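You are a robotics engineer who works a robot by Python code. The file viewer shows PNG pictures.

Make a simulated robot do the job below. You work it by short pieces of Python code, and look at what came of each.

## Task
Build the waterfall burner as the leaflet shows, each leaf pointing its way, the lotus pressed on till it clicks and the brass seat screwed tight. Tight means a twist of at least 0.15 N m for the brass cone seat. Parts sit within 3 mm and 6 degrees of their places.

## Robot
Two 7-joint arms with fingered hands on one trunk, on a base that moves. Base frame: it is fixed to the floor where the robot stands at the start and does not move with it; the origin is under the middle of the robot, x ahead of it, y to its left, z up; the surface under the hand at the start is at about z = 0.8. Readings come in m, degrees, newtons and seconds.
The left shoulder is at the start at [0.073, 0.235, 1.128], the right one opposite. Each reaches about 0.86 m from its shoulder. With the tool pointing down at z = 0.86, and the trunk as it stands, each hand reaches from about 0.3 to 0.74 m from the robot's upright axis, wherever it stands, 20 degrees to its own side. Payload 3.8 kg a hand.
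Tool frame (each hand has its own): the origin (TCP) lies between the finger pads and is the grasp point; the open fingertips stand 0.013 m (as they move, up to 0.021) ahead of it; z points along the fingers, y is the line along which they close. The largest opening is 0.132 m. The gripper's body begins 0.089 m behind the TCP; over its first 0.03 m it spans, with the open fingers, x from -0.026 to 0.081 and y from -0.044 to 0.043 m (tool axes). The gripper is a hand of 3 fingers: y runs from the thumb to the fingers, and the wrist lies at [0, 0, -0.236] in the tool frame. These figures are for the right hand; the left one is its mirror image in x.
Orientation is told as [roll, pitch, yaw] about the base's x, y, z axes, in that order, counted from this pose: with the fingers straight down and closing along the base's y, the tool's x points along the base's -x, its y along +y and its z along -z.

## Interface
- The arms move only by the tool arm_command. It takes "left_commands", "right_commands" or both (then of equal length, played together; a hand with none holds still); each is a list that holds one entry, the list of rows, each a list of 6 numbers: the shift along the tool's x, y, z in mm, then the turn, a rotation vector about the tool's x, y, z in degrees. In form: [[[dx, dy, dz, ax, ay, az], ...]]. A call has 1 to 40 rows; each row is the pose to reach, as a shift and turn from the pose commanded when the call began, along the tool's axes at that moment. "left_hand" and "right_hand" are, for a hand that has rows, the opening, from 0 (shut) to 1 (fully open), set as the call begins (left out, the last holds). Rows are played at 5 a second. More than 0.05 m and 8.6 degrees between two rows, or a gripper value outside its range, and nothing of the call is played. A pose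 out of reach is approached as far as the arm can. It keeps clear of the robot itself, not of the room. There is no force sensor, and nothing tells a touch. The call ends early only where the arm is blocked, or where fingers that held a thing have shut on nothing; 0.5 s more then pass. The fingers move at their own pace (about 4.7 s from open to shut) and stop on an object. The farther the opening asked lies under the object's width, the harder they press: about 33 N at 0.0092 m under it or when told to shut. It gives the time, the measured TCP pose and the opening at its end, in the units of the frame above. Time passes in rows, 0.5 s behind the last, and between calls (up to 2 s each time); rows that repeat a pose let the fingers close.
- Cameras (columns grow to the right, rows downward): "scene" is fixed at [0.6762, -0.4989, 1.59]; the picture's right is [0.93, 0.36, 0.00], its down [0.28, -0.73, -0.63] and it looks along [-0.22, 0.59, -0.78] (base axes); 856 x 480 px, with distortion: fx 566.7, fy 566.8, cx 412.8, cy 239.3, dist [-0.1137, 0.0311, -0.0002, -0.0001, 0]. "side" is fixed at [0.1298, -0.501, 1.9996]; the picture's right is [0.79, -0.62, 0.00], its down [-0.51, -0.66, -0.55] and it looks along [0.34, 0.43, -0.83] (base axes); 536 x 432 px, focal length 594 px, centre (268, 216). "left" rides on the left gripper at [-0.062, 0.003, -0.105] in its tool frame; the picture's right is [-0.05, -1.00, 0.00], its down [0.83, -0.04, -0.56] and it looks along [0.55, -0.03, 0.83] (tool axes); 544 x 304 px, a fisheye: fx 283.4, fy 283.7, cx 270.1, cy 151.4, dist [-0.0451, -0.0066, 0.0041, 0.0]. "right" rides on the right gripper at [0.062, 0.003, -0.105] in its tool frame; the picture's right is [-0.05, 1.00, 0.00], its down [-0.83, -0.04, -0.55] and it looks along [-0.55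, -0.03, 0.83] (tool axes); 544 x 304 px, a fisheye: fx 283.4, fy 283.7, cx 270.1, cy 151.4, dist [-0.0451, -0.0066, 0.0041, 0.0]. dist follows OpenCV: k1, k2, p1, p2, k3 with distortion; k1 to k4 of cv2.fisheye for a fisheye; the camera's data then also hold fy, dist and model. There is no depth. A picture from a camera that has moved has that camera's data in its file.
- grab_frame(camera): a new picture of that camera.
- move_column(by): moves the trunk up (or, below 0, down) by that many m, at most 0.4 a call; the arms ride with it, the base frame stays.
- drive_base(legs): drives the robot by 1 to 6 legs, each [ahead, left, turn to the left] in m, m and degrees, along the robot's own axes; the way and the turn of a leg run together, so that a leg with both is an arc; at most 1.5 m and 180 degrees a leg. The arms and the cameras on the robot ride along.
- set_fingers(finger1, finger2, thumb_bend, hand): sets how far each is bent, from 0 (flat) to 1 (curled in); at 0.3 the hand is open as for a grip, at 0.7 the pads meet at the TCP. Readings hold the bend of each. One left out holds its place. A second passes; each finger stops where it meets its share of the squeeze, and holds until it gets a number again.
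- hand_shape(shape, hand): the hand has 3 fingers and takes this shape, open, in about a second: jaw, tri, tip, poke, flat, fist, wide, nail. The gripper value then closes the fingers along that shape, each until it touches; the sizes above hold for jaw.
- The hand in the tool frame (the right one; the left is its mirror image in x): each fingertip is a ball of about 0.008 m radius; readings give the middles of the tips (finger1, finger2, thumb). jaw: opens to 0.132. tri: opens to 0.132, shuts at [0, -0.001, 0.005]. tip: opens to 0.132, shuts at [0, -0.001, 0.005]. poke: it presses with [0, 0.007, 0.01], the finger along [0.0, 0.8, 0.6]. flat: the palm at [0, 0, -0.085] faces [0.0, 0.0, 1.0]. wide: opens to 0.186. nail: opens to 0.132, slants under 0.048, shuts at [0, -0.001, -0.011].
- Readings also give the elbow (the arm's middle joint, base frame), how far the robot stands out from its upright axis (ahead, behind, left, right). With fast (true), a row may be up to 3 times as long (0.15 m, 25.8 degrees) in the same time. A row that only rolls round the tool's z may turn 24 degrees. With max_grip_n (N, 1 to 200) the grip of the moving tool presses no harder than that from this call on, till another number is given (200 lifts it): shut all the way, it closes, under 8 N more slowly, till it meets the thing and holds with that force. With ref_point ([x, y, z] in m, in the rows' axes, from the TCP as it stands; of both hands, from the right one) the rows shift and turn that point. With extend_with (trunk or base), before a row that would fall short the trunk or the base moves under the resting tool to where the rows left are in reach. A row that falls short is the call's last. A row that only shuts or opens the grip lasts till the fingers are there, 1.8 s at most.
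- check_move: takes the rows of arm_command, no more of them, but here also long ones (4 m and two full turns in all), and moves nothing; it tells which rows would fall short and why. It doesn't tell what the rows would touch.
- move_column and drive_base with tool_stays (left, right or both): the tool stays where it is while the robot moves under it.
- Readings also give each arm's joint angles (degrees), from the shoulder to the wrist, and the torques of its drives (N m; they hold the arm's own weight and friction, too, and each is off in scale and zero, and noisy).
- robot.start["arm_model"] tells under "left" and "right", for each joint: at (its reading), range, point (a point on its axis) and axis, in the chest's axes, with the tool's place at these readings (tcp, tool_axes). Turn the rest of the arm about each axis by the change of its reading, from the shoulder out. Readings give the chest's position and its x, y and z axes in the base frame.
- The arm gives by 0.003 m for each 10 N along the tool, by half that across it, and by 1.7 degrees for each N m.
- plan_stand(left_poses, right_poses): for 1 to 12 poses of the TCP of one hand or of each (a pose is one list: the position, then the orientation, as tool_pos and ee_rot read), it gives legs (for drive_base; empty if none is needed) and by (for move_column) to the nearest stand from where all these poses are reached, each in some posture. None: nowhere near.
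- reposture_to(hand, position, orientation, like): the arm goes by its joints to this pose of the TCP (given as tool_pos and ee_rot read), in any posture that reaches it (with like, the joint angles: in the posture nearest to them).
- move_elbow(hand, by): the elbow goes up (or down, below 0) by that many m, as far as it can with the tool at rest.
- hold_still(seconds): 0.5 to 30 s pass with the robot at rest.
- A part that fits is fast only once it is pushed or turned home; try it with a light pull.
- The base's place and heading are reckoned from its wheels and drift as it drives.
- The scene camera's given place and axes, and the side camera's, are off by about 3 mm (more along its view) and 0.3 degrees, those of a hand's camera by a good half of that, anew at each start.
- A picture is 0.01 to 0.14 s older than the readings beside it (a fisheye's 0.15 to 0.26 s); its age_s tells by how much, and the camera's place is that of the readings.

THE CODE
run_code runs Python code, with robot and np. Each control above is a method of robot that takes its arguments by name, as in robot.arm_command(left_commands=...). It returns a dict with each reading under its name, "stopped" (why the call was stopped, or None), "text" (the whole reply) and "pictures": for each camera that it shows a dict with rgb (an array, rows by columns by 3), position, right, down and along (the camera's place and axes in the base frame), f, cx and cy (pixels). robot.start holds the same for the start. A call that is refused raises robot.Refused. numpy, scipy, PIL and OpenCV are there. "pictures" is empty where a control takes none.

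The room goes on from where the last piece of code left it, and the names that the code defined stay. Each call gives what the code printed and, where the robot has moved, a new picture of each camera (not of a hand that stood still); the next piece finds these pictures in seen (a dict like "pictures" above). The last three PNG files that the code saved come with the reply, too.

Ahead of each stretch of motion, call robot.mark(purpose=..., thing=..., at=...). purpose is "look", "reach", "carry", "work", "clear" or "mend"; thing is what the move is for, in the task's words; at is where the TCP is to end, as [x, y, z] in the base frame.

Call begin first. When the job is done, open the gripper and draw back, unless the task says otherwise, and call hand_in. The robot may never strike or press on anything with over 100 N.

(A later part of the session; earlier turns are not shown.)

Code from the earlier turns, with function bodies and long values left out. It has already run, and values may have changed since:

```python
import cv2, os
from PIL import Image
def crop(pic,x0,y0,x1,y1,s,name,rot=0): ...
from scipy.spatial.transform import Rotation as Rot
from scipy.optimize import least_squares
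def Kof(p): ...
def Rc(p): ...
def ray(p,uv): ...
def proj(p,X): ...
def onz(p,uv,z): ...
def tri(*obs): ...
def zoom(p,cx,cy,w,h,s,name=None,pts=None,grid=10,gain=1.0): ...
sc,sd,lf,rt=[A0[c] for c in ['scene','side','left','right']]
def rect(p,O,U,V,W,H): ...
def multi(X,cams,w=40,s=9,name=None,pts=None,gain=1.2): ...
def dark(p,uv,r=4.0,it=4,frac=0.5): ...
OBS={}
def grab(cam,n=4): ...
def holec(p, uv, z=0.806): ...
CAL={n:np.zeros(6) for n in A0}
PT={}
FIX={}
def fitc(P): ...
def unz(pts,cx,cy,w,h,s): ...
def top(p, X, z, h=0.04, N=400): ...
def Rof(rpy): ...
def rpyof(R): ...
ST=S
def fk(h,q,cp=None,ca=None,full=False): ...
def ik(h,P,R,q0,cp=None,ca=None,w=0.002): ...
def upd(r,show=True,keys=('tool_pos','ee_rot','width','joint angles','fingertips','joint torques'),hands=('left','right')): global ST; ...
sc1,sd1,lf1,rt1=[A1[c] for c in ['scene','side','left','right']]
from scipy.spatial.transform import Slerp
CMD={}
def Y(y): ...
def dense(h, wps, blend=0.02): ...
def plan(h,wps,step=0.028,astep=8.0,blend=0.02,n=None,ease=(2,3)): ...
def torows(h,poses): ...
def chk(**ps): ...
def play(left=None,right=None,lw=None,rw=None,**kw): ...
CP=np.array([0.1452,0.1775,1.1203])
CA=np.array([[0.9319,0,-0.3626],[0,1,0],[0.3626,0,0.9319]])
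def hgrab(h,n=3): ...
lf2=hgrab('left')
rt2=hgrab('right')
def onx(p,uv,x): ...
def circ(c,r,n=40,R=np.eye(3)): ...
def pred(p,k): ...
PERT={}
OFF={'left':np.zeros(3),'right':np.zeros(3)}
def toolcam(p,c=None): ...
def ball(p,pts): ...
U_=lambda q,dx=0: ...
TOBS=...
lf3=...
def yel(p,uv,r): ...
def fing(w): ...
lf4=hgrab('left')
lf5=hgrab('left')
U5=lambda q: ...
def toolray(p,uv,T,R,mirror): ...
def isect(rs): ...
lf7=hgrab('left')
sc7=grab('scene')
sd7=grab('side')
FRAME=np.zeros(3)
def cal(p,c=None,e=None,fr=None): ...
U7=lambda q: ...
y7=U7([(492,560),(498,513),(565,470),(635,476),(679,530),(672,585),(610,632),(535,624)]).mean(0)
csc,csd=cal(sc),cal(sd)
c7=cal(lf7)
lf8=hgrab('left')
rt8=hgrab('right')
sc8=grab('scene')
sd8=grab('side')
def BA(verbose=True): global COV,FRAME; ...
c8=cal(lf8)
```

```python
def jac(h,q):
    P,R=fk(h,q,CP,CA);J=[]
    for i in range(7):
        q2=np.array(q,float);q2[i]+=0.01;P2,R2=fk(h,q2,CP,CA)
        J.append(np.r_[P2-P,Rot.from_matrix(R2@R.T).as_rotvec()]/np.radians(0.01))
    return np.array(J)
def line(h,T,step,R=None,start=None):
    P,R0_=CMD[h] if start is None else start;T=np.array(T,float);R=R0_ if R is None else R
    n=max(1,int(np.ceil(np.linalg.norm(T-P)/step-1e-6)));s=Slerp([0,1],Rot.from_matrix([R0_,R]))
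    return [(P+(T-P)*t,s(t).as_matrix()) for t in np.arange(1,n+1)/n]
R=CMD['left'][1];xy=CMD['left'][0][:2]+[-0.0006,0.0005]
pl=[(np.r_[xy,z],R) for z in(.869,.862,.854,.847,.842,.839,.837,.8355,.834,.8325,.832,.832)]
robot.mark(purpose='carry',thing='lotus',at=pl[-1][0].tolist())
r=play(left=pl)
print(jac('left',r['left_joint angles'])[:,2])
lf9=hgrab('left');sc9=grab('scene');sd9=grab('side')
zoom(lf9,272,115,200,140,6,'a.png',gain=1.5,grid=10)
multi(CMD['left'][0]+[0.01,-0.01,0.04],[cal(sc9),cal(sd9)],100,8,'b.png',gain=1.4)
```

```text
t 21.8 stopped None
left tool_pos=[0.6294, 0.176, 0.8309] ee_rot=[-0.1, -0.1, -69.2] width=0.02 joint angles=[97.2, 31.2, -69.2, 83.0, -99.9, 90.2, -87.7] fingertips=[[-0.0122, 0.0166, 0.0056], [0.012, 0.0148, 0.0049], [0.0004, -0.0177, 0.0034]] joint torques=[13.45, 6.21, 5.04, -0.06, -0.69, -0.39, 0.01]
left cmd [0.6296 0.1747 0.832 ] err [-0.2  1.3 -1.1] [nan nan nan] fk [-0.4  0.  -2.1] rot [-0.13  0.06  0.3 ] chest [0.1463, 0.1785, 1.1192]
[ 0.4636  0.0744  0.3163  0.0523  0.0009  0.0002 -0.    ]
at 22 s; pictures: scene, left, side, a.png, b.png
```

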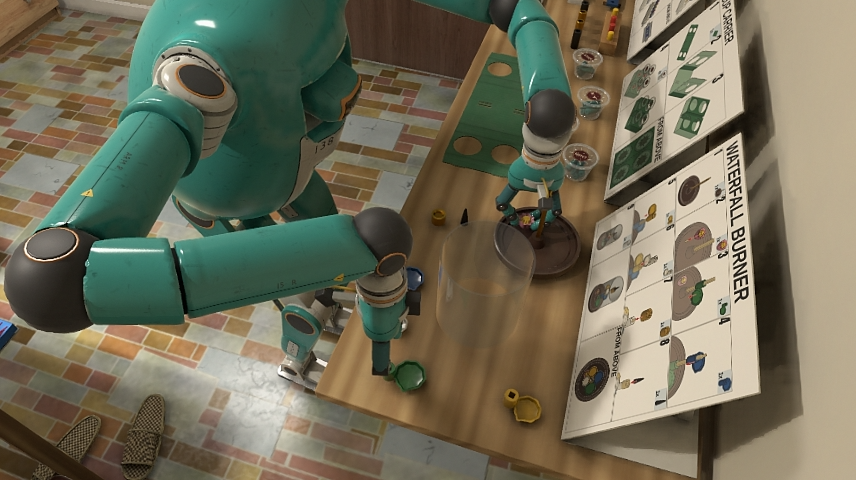

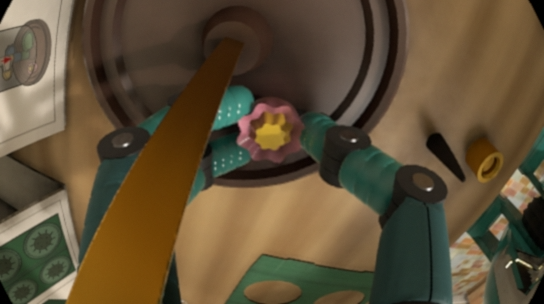

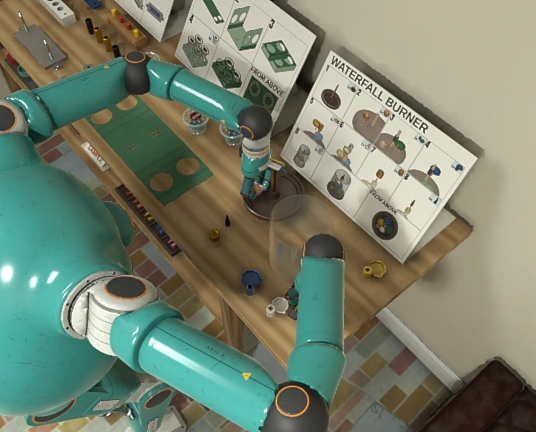

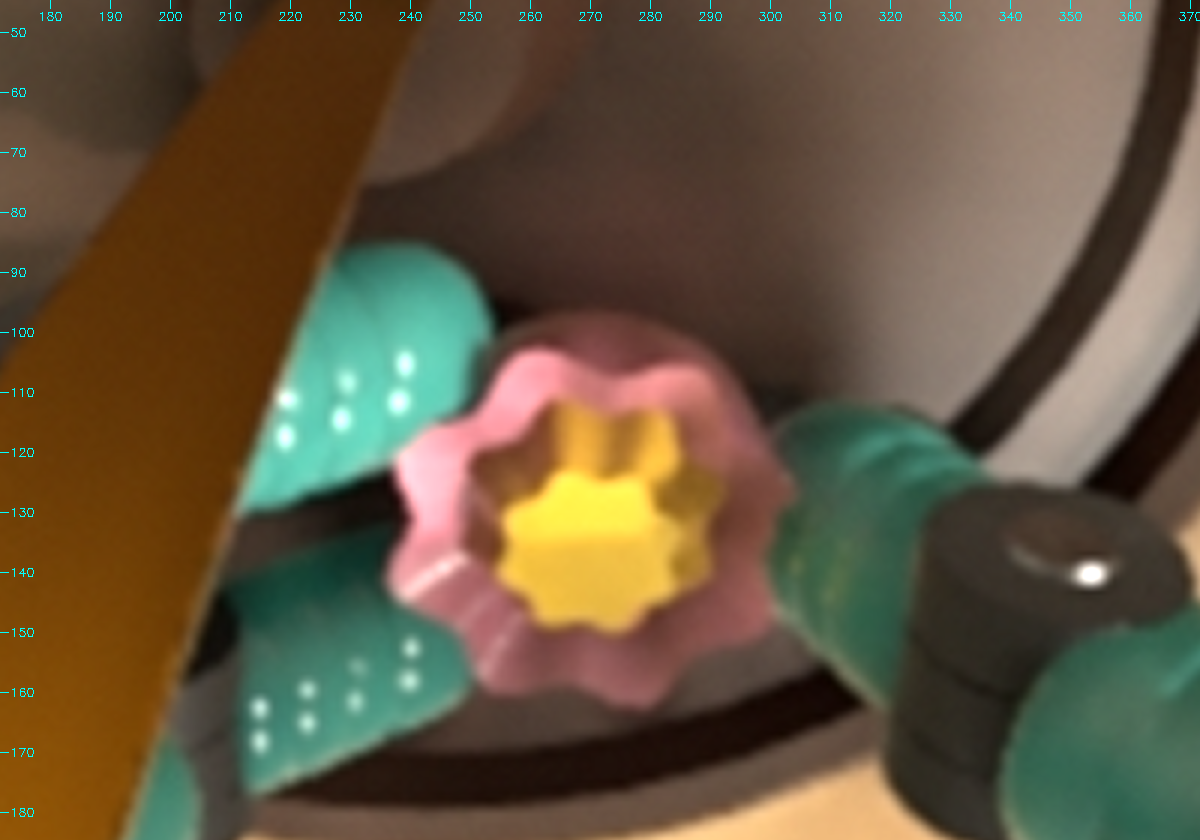

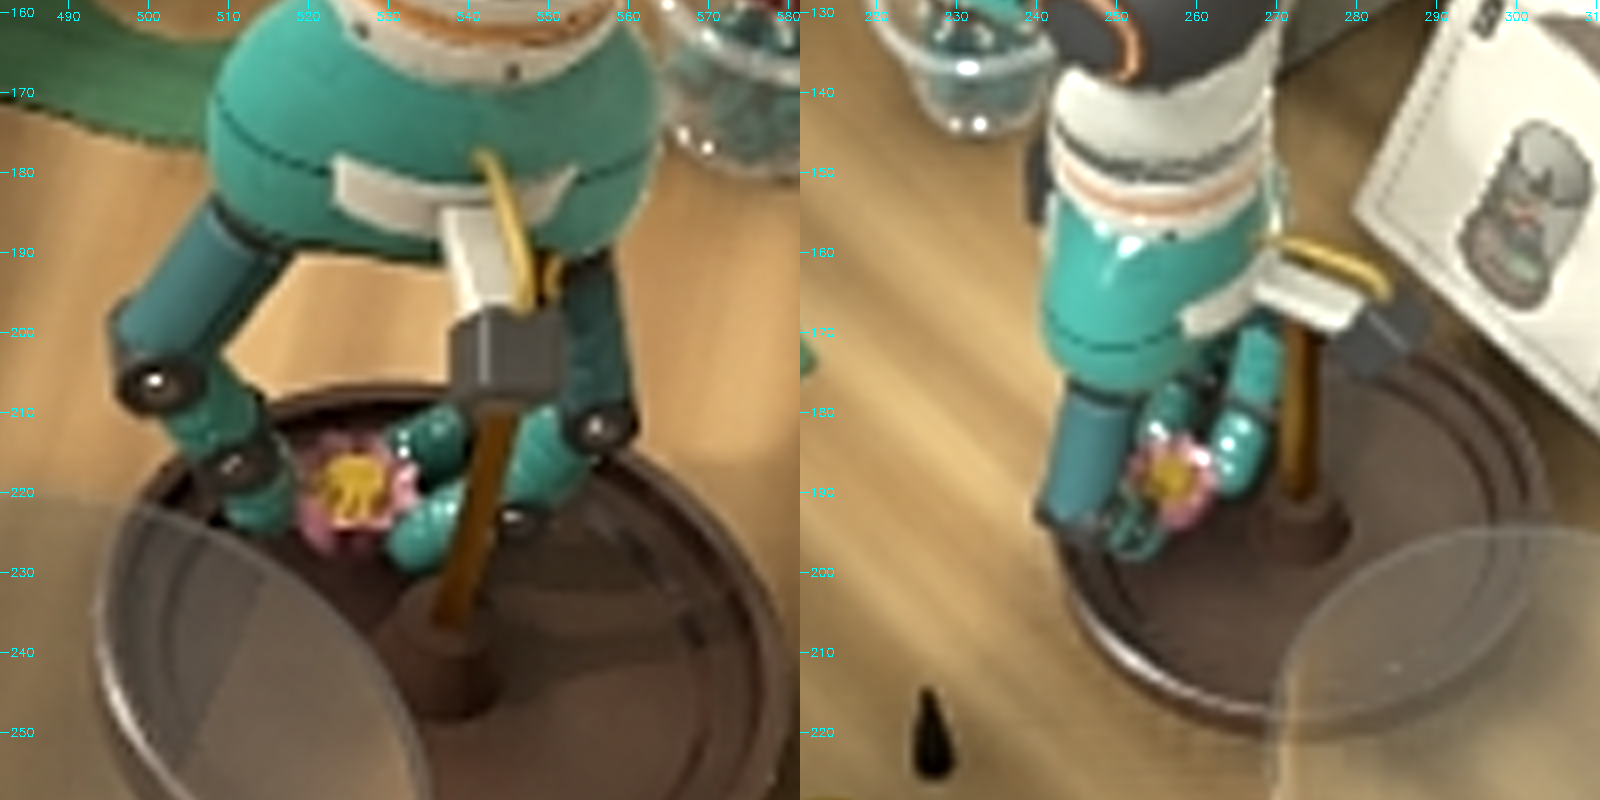

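```python
def relmove(p,q,zp=0.803,verbose=True):
    g0=cv2.cvtColor(p['rgb'],cv2.COLOR_RGB2GRAY);g1=cv2.cvtColor(q['rgb'],cv2.COLOR_RGB2GRAY);c=cal(p)
    im=p['rgb'].astype(int);hand=((im[...,2]>im[...,0]+8)&(im[...,1]>im[...,0]+12)).astype(np.uint8)
    m=(cv2.dilate(hand,np.ones((41,41),np.uint8))==0).astype(np.uint8);m[60:200,200:340]=0;m[:8]=0;m[-8:]=0;m[:,:22]=0;m[:,-22:]=0
    f=cv2.goodFeaturesToTrack(g0,300,0.01,6,mask=m);f1,st,er=cv2.calcOpticalFlowPyrLK(g0,g1,f,None,winSize=(13,13),maxLevel=2)
    f=f[:,0];f1=f1[:,0];X=onz(c,f,zp)
    ok=(st[:,0]>0)&(X[:,0]>0.42)&(X[:,0]<0.76)&(X[:,1]>-0.22)&(X[:,1]<0.7);X=X[ok];f1=f1[ok]
    e0=PERT.get(id(p),np.zeros(6))
    o=least_squares(lambda e:np.r_[(proj(cal(p,e=e0+e),X)-f1).ravel(),e[3:]*30],np.zeros(6),x_scale=.001,loss='cauchy',f_scale=0.2)
    if verbose: print('cam moved',np.round(o.x[:3]*1000,2),np.round(np.degrees(o.x[3:]),2),'cmd',np.round((q['position']-p['position'])*1000,2),'n',len(X),np.median(np.abs(o.fun)).round(2))
    return o.x
def track(p,q,uv,w=21):
    g0=cv2.cvtColor(p['rgb'],cv2.COLOR_RGB2GRAY);g1=cv2.cvtColor(q['rgb'],cv2.COLOR_RGB2GRAY)
    f=np.array(uv,np.float32).reshape(-1,1,2);f1,st,er=cv2.calcOpticalFlowPyrLK(g0,g1,f,None,winSize=(w,w),maxLevel=1)
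    return (f1-f)[:,0]
robot.mark(purpose='work',thing='lotus',at=[*xy.tolist(),0.824])
r=play(left=[(np.r_[xy,z],R) for z in(.8305,.829,.8275,.826,.825,.825)])
lf10=hgrab('left');relmove(lf9,lf10);print(track(lf9,lf10,[(270,132),(487,165),(445,155)],31))
zoom(lf10,272,115,200,140,6,'a.png',gain=1.5,grid=10)
```

```text
t 23.1 stopped None
left tool_pos=[0.6303, 0.1745, 0.8274] ee_rot=[0.0, -0.1, -69.2] width=0.0205 joint angles=[96.9, 30.9, -69.5, 82.8, -100.3, 89.8, -87.7] fingertips=[[-0.012, 0.0171, 0.0041], [0.0122, 0.0158, 0.0047], [0.0004, -0.0177, 0.0034]] joint torques=[12.36, 4.86, 4.27, -0.66, -0.71, -1.36, -0.18]
left cmd [0.6296 0.1747 0.825 ] err [ 0.7 -0.2  2.4] [nan nan nan] fk [-0.7 -1.   0.3] rot [-0.09 -0.04  0.3 ] chest [0.1448, 0.1773, 1.1214]
cam moved [-2.02 -0.35 -4.21] [ 0.09 -0.33 -0.04] cmd [ 0.  0. -7.] n 53 0.47
[[-1.0428  0.7198]
 [ 2.5451  3.559 ]
 [ 1.7488  3.5501]]
at 23 s; pictures: scene, left, side, a.png
```

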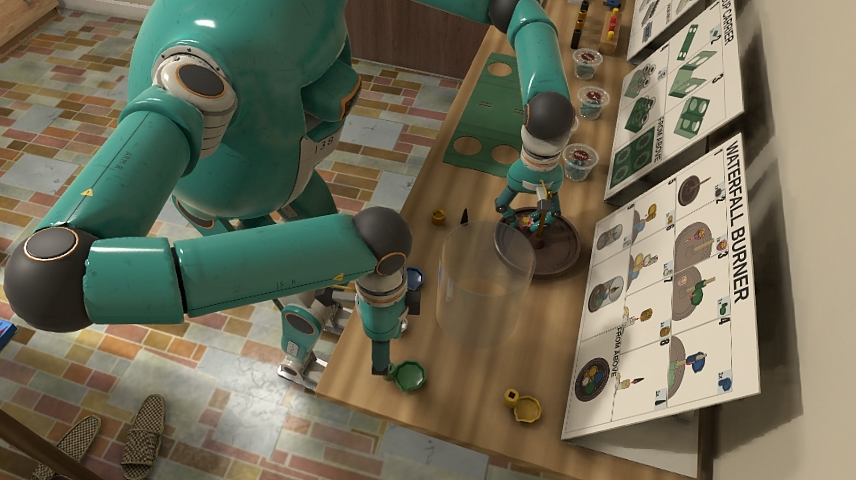

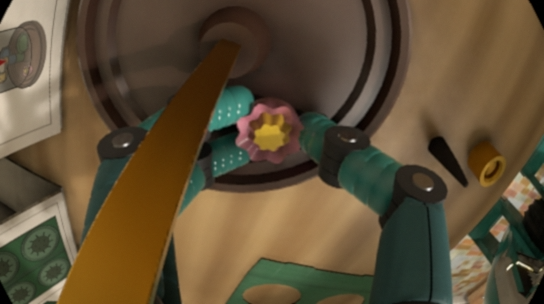

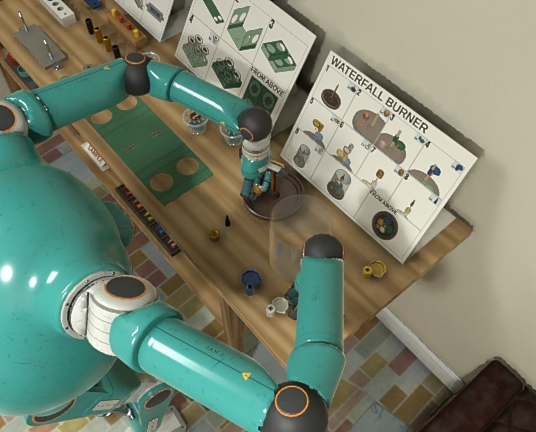

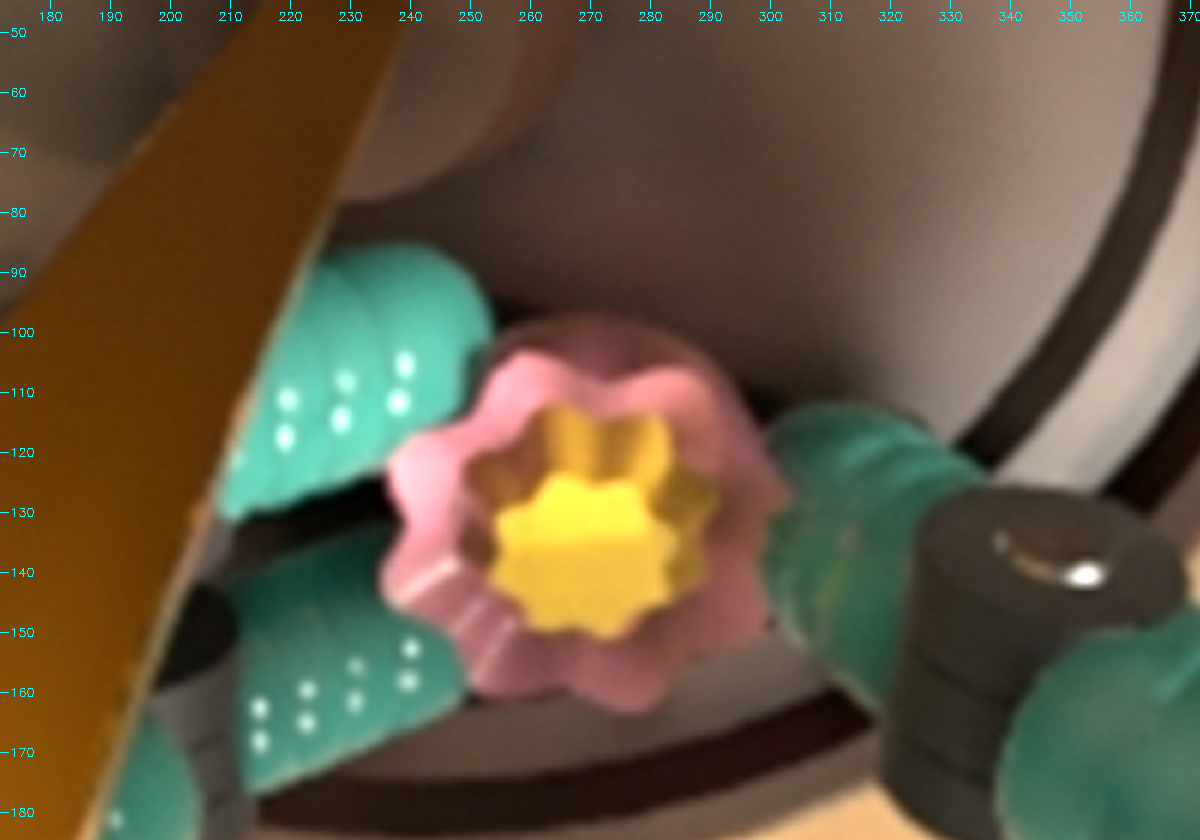

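```python
r=play(left=[(np.r_[xy,z],R) for z in(.8237,.8224,.821,.821)],max_grip_n=30)
lf11=hgrab('left');relmove(lf10,lf11);print(track(lf10,lf11,[(270,132),(487,165),(445,155),(235,40)],31))
zoom(lf11,272,115,200,140,6,'a.png',gain=1.5,grid=10)
```

```text
t 24.1 stopped None
left tool_pos=[0.6289, 0.1745, 0.827] ee_rot=[0.0, -0.1, -69.2] width=0.0207 joint angles=[96.7, 30.9, -69.6, 82.9, -100.4, 89.6, -87.7] fingertips=[[-0.012, 0.0171, 0.0041], [0.0122, 0.0158, 0.0047], [-0.0004, -0.0172, 0.0032]] joint torques=[10.44, 5.29, 2.79, -0.79, -1.01, -1.6, 0.06]
left cmd [0.6296 0.1747 0.821 ] err [-0.7 -0.2  6. ] [nan nan nan] fk [-1.5 -1.   2.2] rot [-0.09 -0.04  0.3 ] chest [0.1446, 0.1773, 1.1214]
cam moved [-0.52 -0.2  -1.53] [ 0.01  0.01 -0.08] cmd [ 0.  0. -4.] n 47 0.14
[[-0.5636  1.4144]
 [ 0.7278  0.9216]
 [ 0.7172  0.9763]
 [-2.1716  0.2097]]
at 24 s; pictures: scene, side, a.png
```

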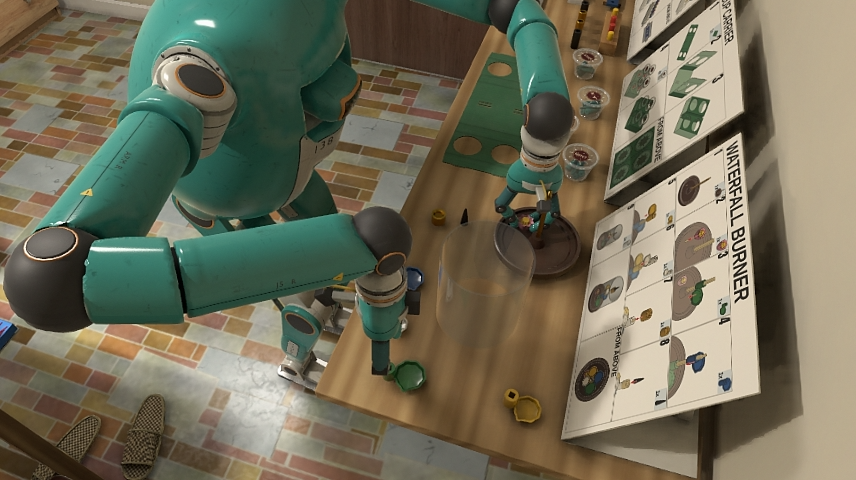

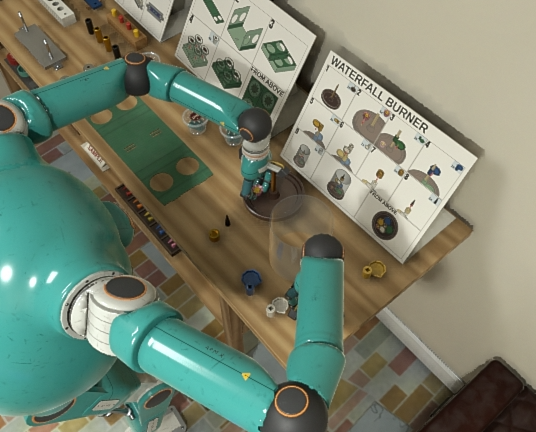

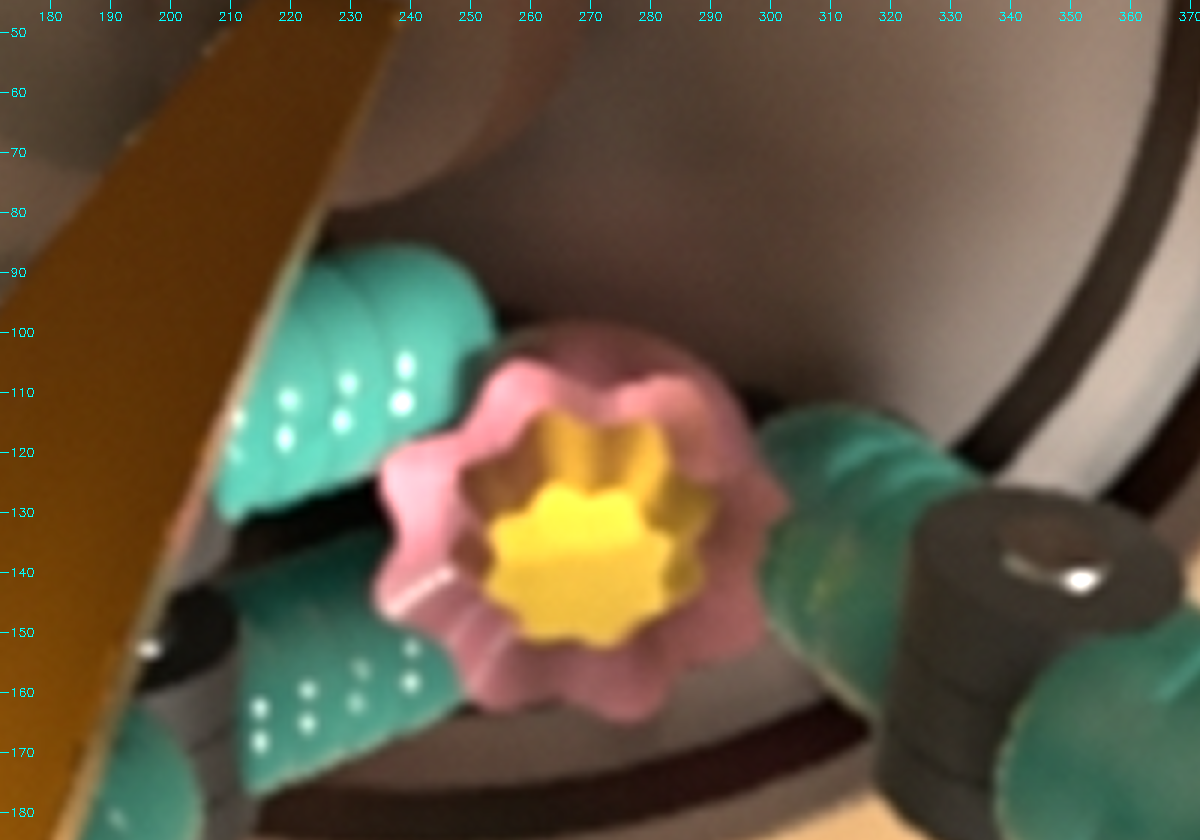

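```python
sc11=grab('scene');sd11=grab('side')
r=play(left=[(np.r_[xy,z],R) for z in(.8235,.826,.828,.8297,.8297)],max_grip_n=10)
lf12=hgrab('left');sc12=grab('scene');sd12=grab('side');relmove(lf11,lf12);print(track(lf11,lf12,[(270,132),(487,165),(445,155),(250,15),(360,120),(100,80)],31))
print(track(lf11,lf9,[(270,132),(487,165),(445,155),(250,15),(360,120),(100,80)],31))
print(track(sc11,sc12,[(525,219),(538,240),(575,255),(497,240),(543,215)],11))
Image.fromarray(np.vstack([zoom(p,272,100,400,200,3,gain=1.5,grid=20) for p in(lf11,lf12)])).save('a.png')
```

```text
t 25.3 stopped None
left tool_pos=[0.6302, 0.1746, 0.8283] ee_rot=[0.0, 0.1, -69.0] width=0.0202 joint angles=[97.0, 31.1, -69.5, 83.1, -100.2, 89.9, -87.5] fingertips=[[-0.0115, 0.0169, 0.0041], [0.0123, 0.017, 0.0045], [-0.0005, -0.0189, 0.0044]] joint torques=[14.83, 5.12, 6.29, 0.17, -0.35, -0.82, -0.02]
left cmd [0.6296 0.1747 0.8297] err [ 0.6 -0.1 -1.4] [nan nan nan] fk [-1.1 -0.2 -3.1] rot [0.09 0.04 0.5 ] chest [0.1468, 0.1781, 1.1207]
cam moved [1.43 0.14 1.74] [0.13 0.2  0.1 ] cmd [0.  0.  8.7] n 57 0.36
[[ 1.8284 -1.838 ]
 [-0.8564 -1.6995]
 [-0.4777 -1.575 ]
 [ 4.3542 -0.2116]
 [-0.1923 -1.2151]
 [ 3.1157 -1.6657]]
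[[ 1.5886 -2.1264]
 [-3.2798 -4.5078]
 [-2.7701 -4.8907]
 [ 4.6817 -0.7962]
 [-3.1247 -1.9618]
 [ 7.3248 -3.2186]]
[[-0.091  -0.1303]
 [ 0.0966  0.0102]
 [ 0.1733 -0.1397]
 [ 0.1291  0.3364]
 [ 0.2725 -0.7013]]
at 25 s; pictures: scene, side, a.png
```

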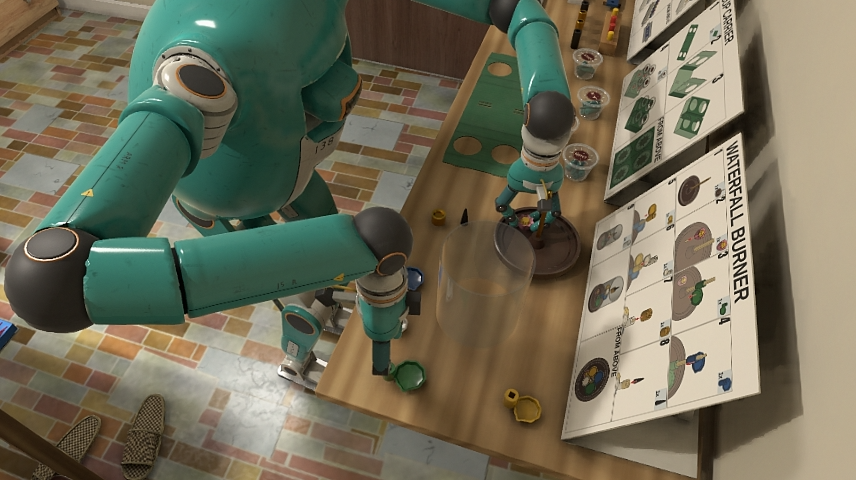

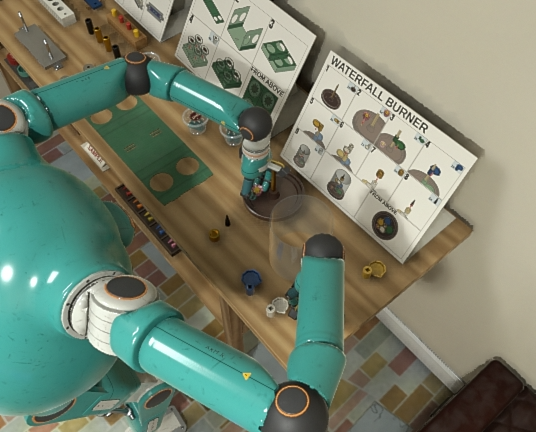

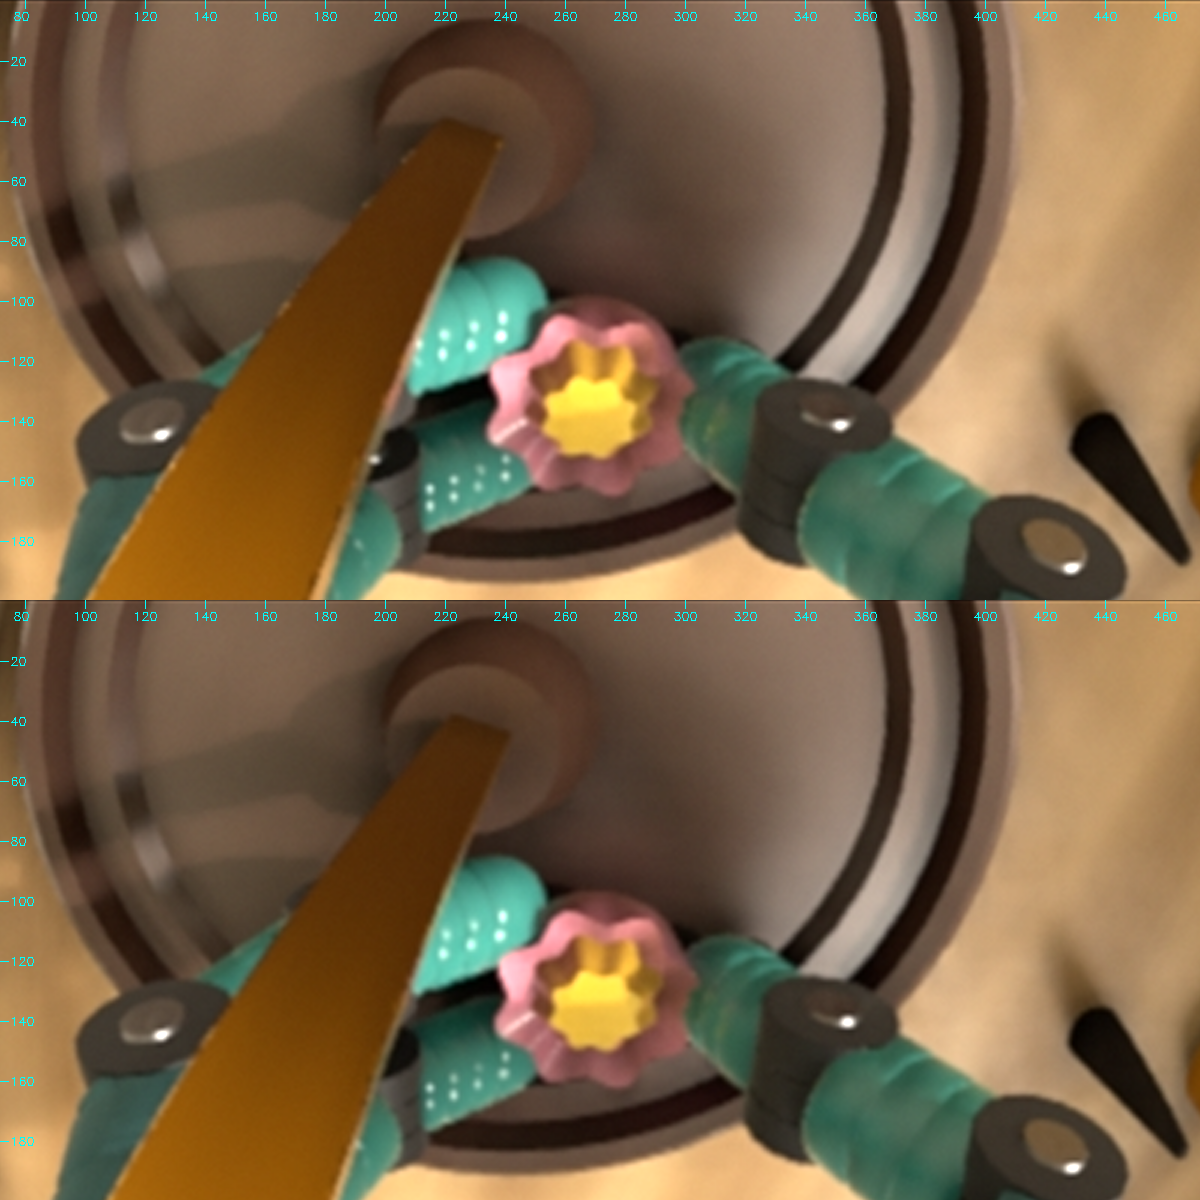

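```python
r=play(left=[(np.r_[xy,z],R) for z in(.8312,.8327,.8327)])
lf13=hgrab('left');sc13=grab('scene');sd13=grab('side');relmove(lf12,lf13);print(track(lf12,lf13,[(270,132),(487,165),(445,155),(250,15),(360,120),(100,80)],31))
print(track(sc12,sc13,[(525,219),(538,240),(575,255),(497,240),(543,215)],11))
Image.fromarray(np.vstack([zoom(p,272,100,400,200,3,gain=1.5,grid=20) for p in(lf9,lf13)])).save('a.png')
zoom(np.clip(128+3*(lf13['rgb'].astype(float)-lf12['rgb']),0,255),272,152,544,304,2,'b.png',grid=0)
```

```text
t 26.1 stopped None
left tool_pos=[0.6311, 0.1751, 0.8316] ee_rot=[0.0, 0.1, -69.0] width=0.0202 joint angles=[97.3, 31.1, -69.3, 83.0, -99.9, 90.2, -87.5] fingertips=[[-0.0115, 0.0169, 0.0041], [0.0123, 0.017, 0.0045], [-0.0005, -0.0189, 0.0044]] joint torques=[15.43, 5.32, 6.93, 0.53, -0.12, -0.71, -0.11]
left cmd [0.6296 0.1747 0.8327] err [ 1.5  0.4 -1.1] [nan nan nan] fk [-0.7 -0.7 -2.7] rot [0.09 0.04 0.5 ] chest [0.147, 0.178, 1.1207]
cam moved [0.83 0.04 1.09] [-0.    0.26  0.16] cmd [0. 0. 3.] n 51 0.23
[[-0.3431 -0.6917]
 [-1.5006 -0.9057]
 [-1.4572 -0.9859]
 [ 0.5116 -0.0146]
 [-0.3577 -0.4161]
 [ 0.68   -1.5231]]
[[ 0.3161 -0.4973]
 [ 0.1879 -0.1972]
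 [ 0.0162  0.9174]
 [ 0.5732  0.1969]
 [ 1.2415 -0.9724]]
at 26 s; pictures: scene, left, side, a.png, b.png
```

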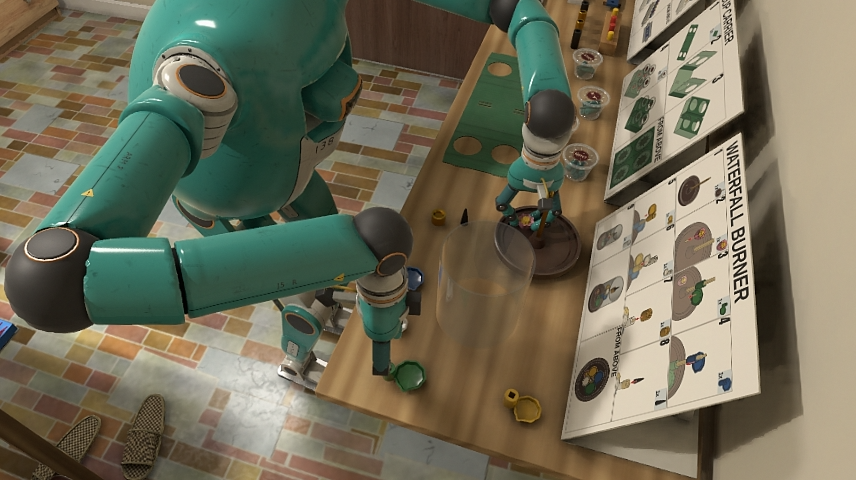

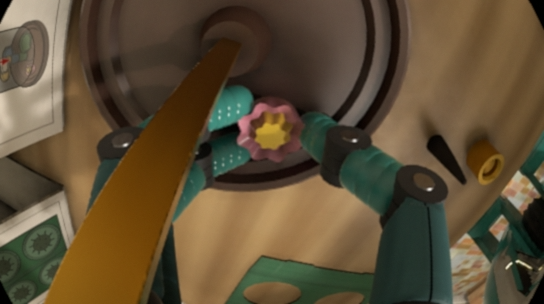

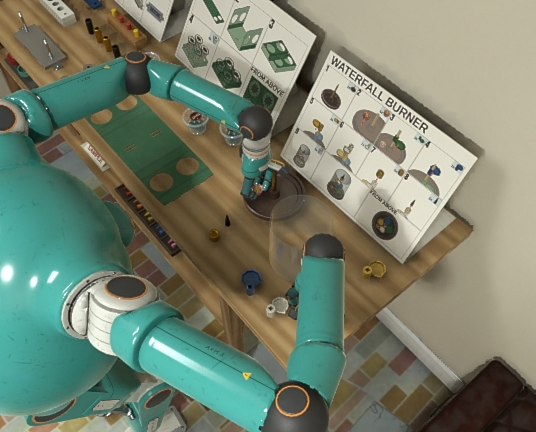

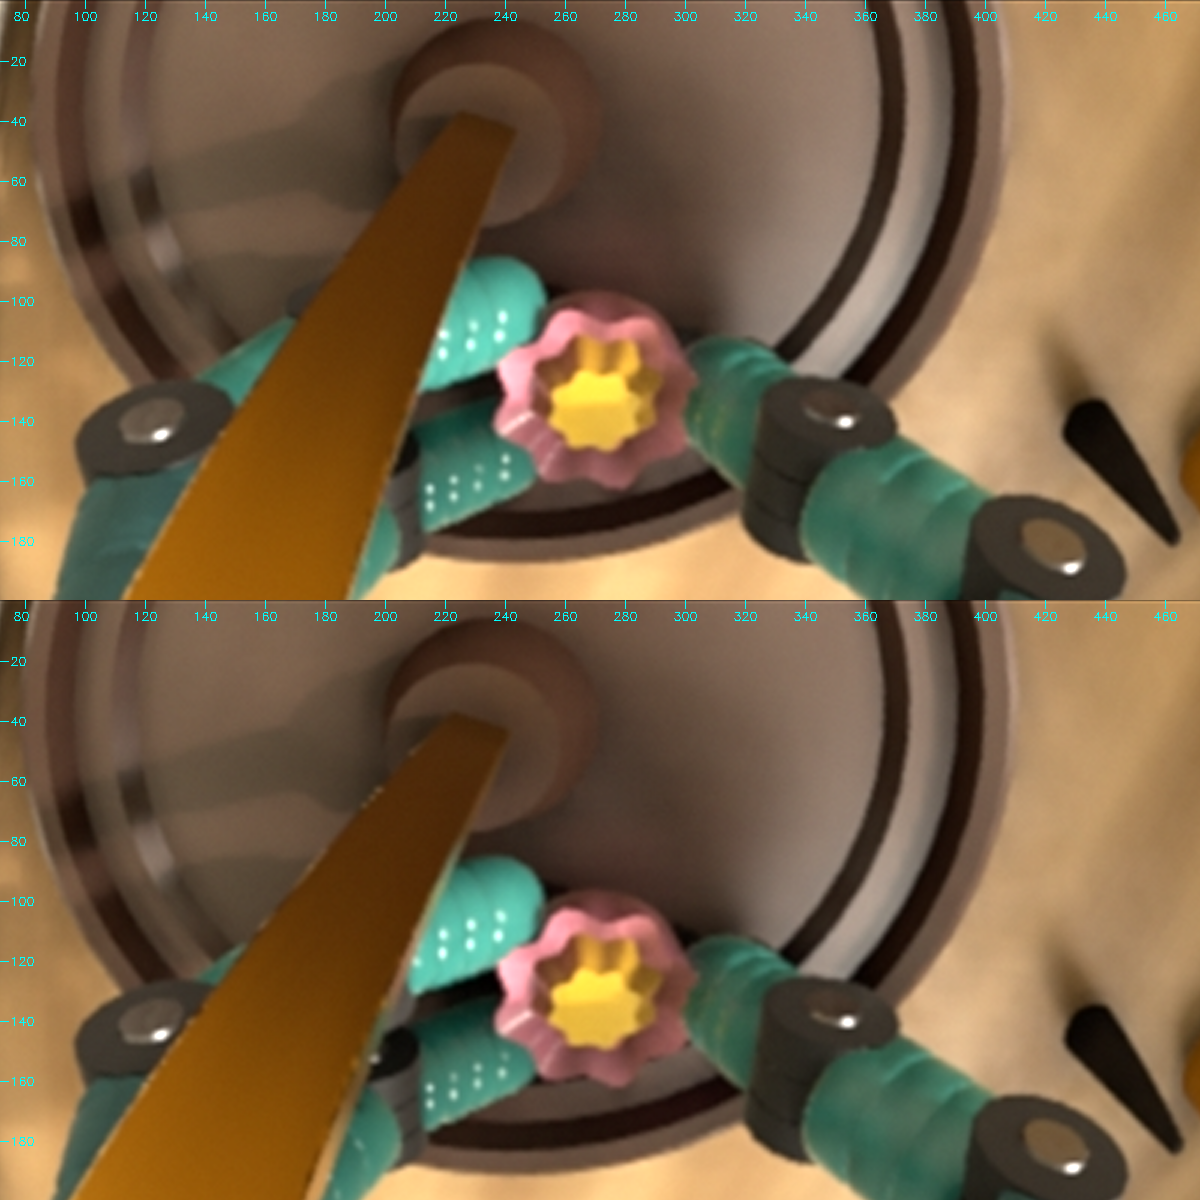

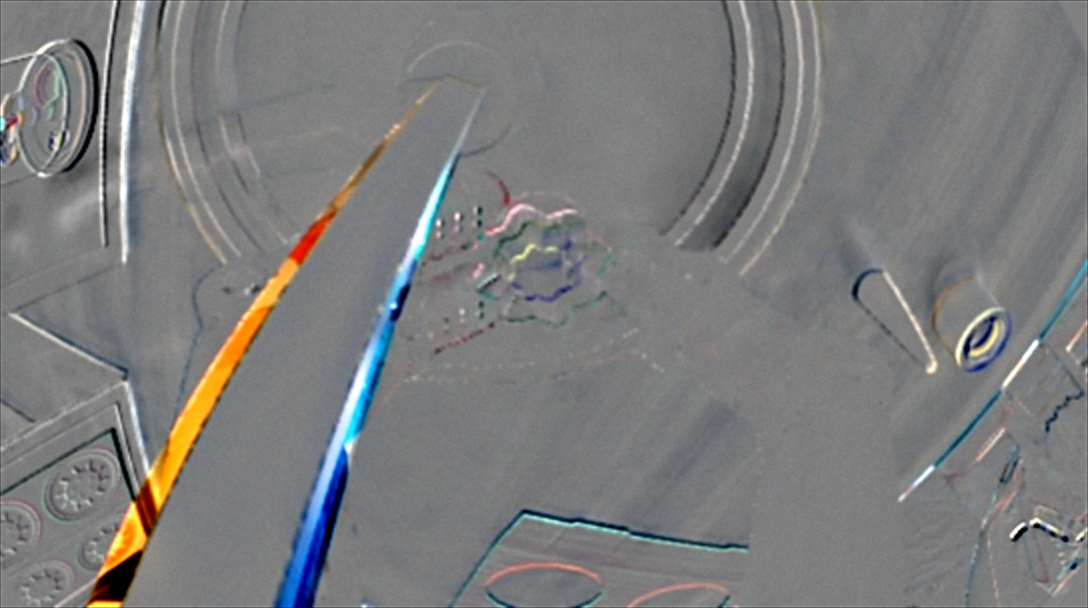

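```python
robot.mark(purpose='clear',thing='lotus',at=[0.588,0.303,0.905])
r=play(left=[(np.r_[xy,z],R) for z in(.8305,.8288)])
r=play(left=[(np.r_[xy,z],R) for z in(.8288,.8292)],lw=0.033/0.132)
# green leaf measures
c=cal(rt8)
Image.fromarray(np.vstack([np.hstack([top(p,PT['green']+[.018,.005,0],z,0.04,480) for p in(c,cal(sc),cal(sd1))]) for z in(0.812,0.8255)])).save('a.png')
RH=Rof([0,50,115])
pl=plan('left',[(np.r_[xy,0.895],R),([0.612,0.23,0.93],Y(-55)),([0.595,0.285,0.935],Rof([0,15,30])),([0.588,0.303,0.905],RH)],blend=0.016)
r=chk(left=pl)
q=ST['left_joint angles']
for p,R_ in pl[::3]:
    q,e=ik('left',p,R_,q,CP,CA);print(p,np.round(q),round(e,1))
```

```text
t 26.8 stopped None
left tool_pos=[0.631, 0.1749, 0.8281] ee_rot=[0.1, 0.0, -69.2] width=0.0202 joint angles=[97.0, 31.0, -69.5, 83.1, -100.2, 89.8, -87.5] fingertips=[[-0.0115, 0.0169, 0.0041], [0.0123, 0.017, 0.0045], [-0.0005, -0.0189, 0.0044]] joint torques=[13.8, 6.22, 6.11, 0.53, -0.19, -0.69, -0.09]
left cmd [0.6296 0.1747 0.8288] err [ 1.4  0.2 -0.7] [nan nan nan] fk [-1.5 -1.4 -2.3] rot [ 0.04 -0.09  0.3 ] chest [0.1468, 0.1781, 1.1208]
t 28.5 stopped None
left tool_pos=[0.6319, 0.1733, 0.829] ee_rot=[0.0, -0.1, -69.2] width=0.0336 joint angles=[97.1, 31.0, -69.4, 82.9, -100.2, 89.8, -87.6] fingertips=[[-0.0114, 0.0243, 0.0046], [0.0126, 0.024, 0.0043], [-0.0003, -0.0257, 0.0031]] joint torques=[11.95, 4.66, 4.26, 1.45, 0.78, 0.34, -0.14]
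left cmd [0.6296 0.1747 0.8292] err [ 2.3 -1.4 -0.2] [nan nan nan] fk [-0.  -1.5 -1.6] rot [-0.09 -0.04  0.3 ] chest [0.1472, 0.1779, 1.1207]
{'left': 30} left hand would fall short: row 29, 30 (row 29: joint 5, 7 at its end (1 is at the shoulder); short by 0.002 m and 26.0 degrees; another posture of the arm reaches the last pose; with extend_with the robot looks for a place from which the rows are in reach)
left fingertips at the last pose, as now bent (base frame): [[0.565, 0.296, 0.892], [0.572, 0.282, 0.91], [0.612, 0.311, 0.903]]
[0.6296 0.1747 0.8382] [ 98.  32. -69.  83. -99.  91. -88.] 0.0
[0.6249 0.1894 0.9042] [102.  36. -65.  88. -94.  96. -83.] 0.0
[0.6101 0.2363 0.9306] [102.  44. -62.  95. -89. 100. -63.] 0.0
[0.6055 0.2511 0.9319] [101.  45. -62.  93. -85. 101. -43.] 0.0
[0.6009 0.266  0.9333] [100.  48. -61.  92. -81. 100. -23.] 0.0
[0.5963 0.2809 0.9346] [ 98.  52. -61.  93. -77.  99.  -2.] 0.0
[0.5937 0.2884 0.9294] [ 92.  59. -57.  97. -73.  89.  14.] 0.0
[0.5919 0.293  0.9217] [ 83.  67. -53. 105. -71.  74.  29.] 0.0
[0.5901 0.2976 0.914 ] [ 74.  75. -51. 114. -73.  56.  46.] 0.0
[0.5884 0.3018 0.9069] [ 66.  82. -50. 123. -83.  38.  69.] 0.0
at 29 s; pictures: scene, left, side, a.png
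```

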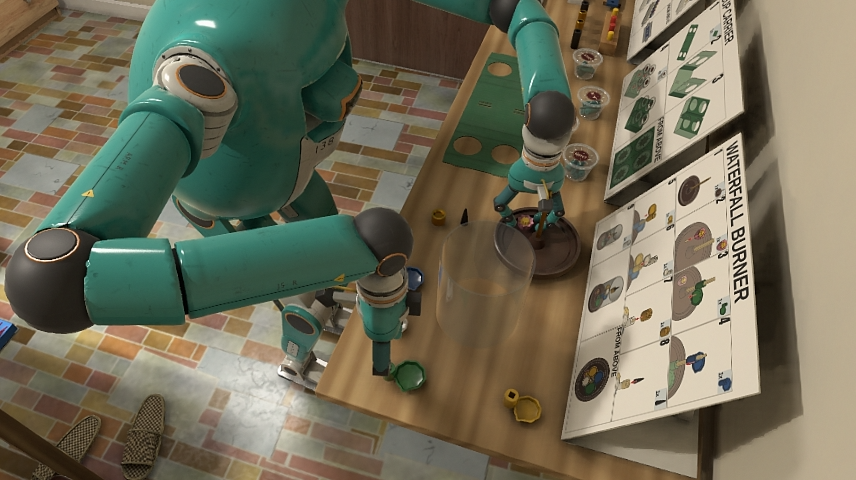

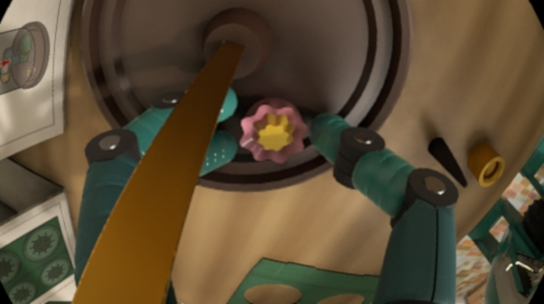

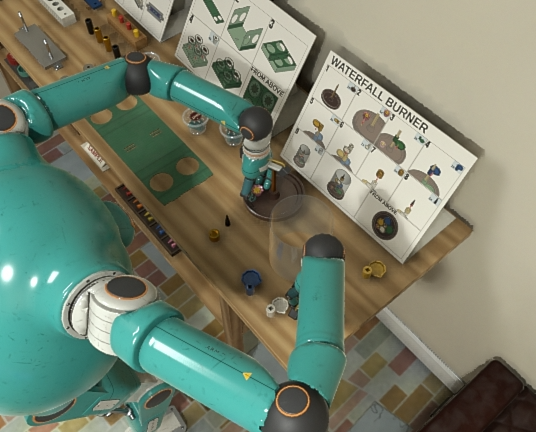

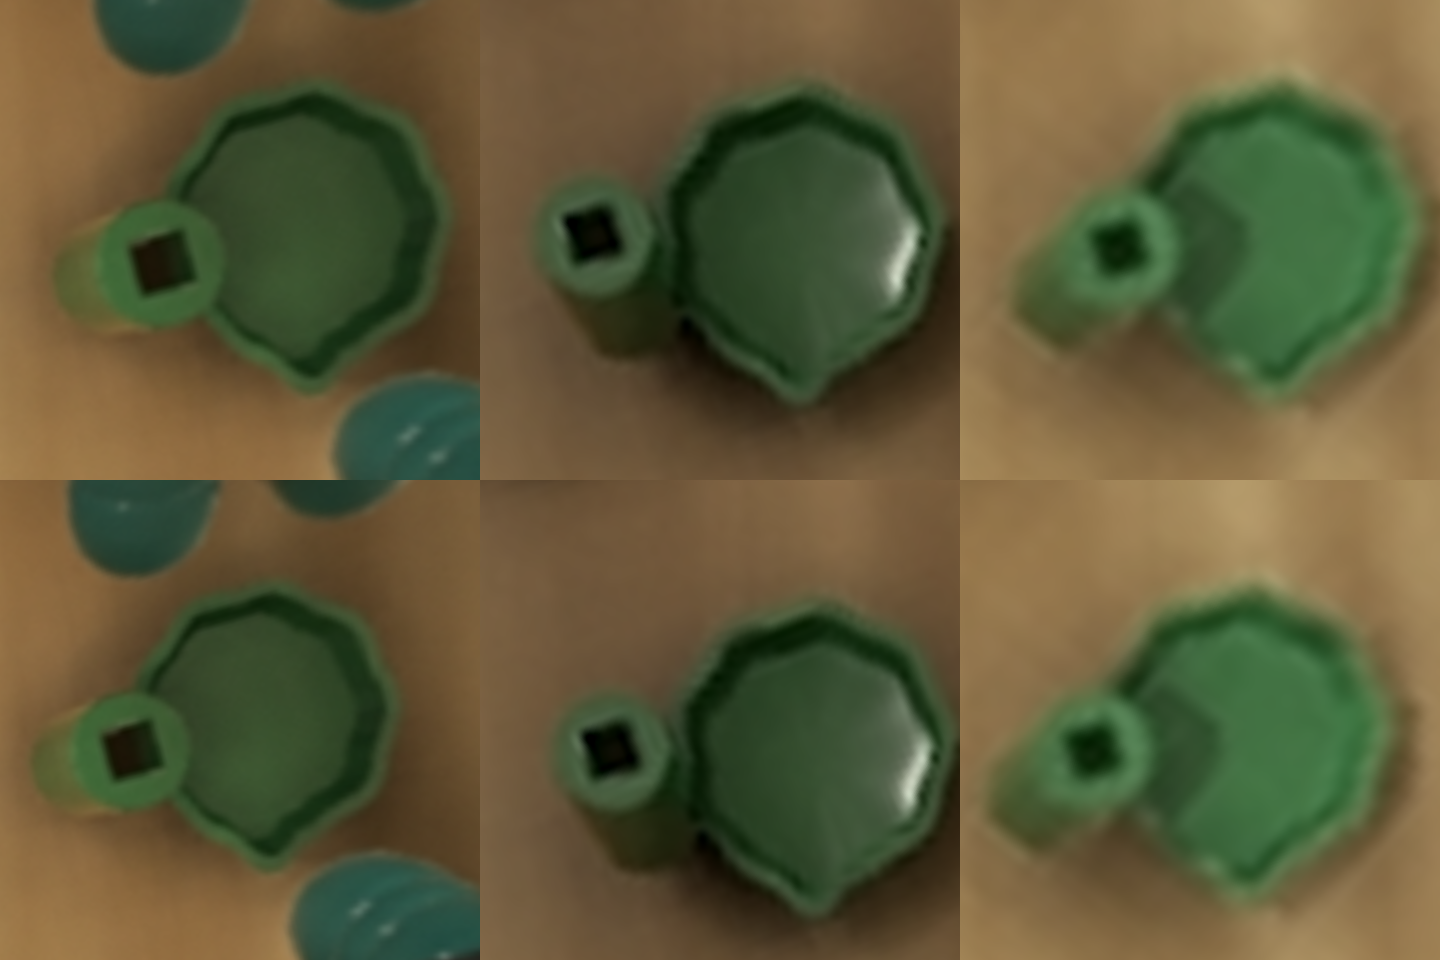

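```python
cands={}
for yw,tl_,P in[(115,40,[0.595,0.29,0.905]),(100,45,[0.63,0.30,0.905]),(100,50,[0.63,0.30,0.905]),(95,55,[0.645,0.30,0.91]),(105,50,[0.62,0.285,0.90])]:
    P=np.array(P)
    pl=plan('left',[(np.r_[xy,0.895],R),([0.62,0.23,0.93],Y(-55)),(P+[0,-0.015,0.03],Rof([0,15,25])),(P,Rof([0,tl_,yw]))],blend=0.016)
    print(yw,tl_);chk(left=pl);cands[(yw,tl_)]=pl
def hole(p,X,z,h=0.009,N=240,show=None):
    im=top(p,X,z,h,N).astype(float);g=im.sum(2)
    yy,xx=np.mgrid[:N,:N];x=(xx-N/2)*2*h/N;y=-(yy-N/2)*2*h/N
    m=np.hypot(x,y)<0.0082;x=x[m][::5];y=y[m][::5];g=g[m][::5];best=None
    for a0 in(0,30,60):
        def f(v):
            c,s=np.cos(v[2]),np.sin(v[2]);u=(x-v[0])*c+(y-v[1])*s;w=-(x-v[0])*s+(y-v[1])*c
            sg=lambda t:1/(1+np.exp(-t/0.0002));k=sg(v[3]-abs(u))*sg(v[3]-abs(w))
            A=np.c_[1-k,k,k*u*100,k*w*100];return A@np.linalg.lstsq(A,g,rcond=None)[0]-g
        o=least_squares(f,[0,0,np.radians(a0),0.0043],x_scale=[.001,.001,.2,.001])
        if best is None or o.cost<best.cost: best=o
    v=best.x;return np.array([X[0]+v[0],X[1]+v[1],z]),np.degrees(v[2])%90,2*v[3]
for k in('green','blue','white','yellow'):
    print(k,[ (np.round(h_[0],4),round(h_[1],1),round(h_[2],4)) for h_ in(hole(cal(p),PT[k],0.826) for p in(rt8,sc,rt))])
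```

```text
115 40
{'left': 29} left hand would fall short: row 28, 29 (row 28: joint 3, 7 at its end (1 is at the shoulder); short by 0.002 m and 20.0 degrees; another posture of the arm reaches the last pose; with extend_with the robot looks for a place from which the rows are in reach)
left fingertips at the last pose, as now bent (base frame): [[0.571, 0.285, 0.893], [0.579, 0.268, 0.908], [0.619, 0.298, 0.902]]
100 45
{'left': 28} every row is in reach
left fingertips at the last pose, as now bent (base frame): [[0.606, 0.3, 0.892], [0.609, 0.284, 0.909], [0.656, 0.302, 0.902]]
100 50
{'left': 28} every row is in reach
left fingertips at the last pose, as now bent (base frame): [[0.606, 0.299, 0.892], [0.609, 0.284, 0.91], [0.656, 0.302, 0.903]]
95 55
{'left': 28} every row is in reach
left fingertips at the last pose, as now bent (base frame): [[0.621, 0.3, 0.897], [0.623, 0.287, 0.916], [0.671, 0.299, 0.908]]
105 50
{'left': 28} every row is in reach
left fingertips at the last pose, as now bent (base frame): [[0.596, 0.282, 0.887], [0.6, 0.267, 0.905], [0.645, 0.289, 0.898]]
green [(array([ 0.5119, -0.1728,  0.826 ]), np.float64(17.5), np.float64(0.0084)), (array([ 0.5121, -0.1728,  0.826 ]), np.float64(13.7), np.float64(0.0084)), (array([ 0.5125, -0.1727,  0.826 ]), np.float64(13.1), np.float64(0.0085))]
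blue [(array([ 0.4601, -0.0213,  0.826 ]), np.float64(47.6), np.float64(0.0084)), (array([ 0.46  , -0.0213,  0.826 ]), np.float64(48.2), np.float64(0.0087)), (array([ 0.4604, -0.0214,  0.826 ]), np.float64(46.9), np.float64(0.0083))]
white [(array([ 0.465 , -0.0903,  0.826 ]), np.float64(89.5), np.float64(0.0085)), (array([ 0.4648, -0.0905,  0.826 ]), np.float64(1.2), np.float64(0.0088)), (array([ 0.4651, -0.0906,  0.826 ]), np.float64(89.3), np.float64(0.008))]
yellow [(array([ 0.6931, -0.15  ,  0.826 ]), np.float64(79.8), np.float64(0.0083)), (array([ 0.6932, -0.1504,  0.826 ]), np.float64(79.3), np.float64(0.0087)), (array([ 0.6936, -0.1501,  0.826 ]), np.float64(83.3), np.float64(0.008))]
at 29 s; pictures: scene, side
```

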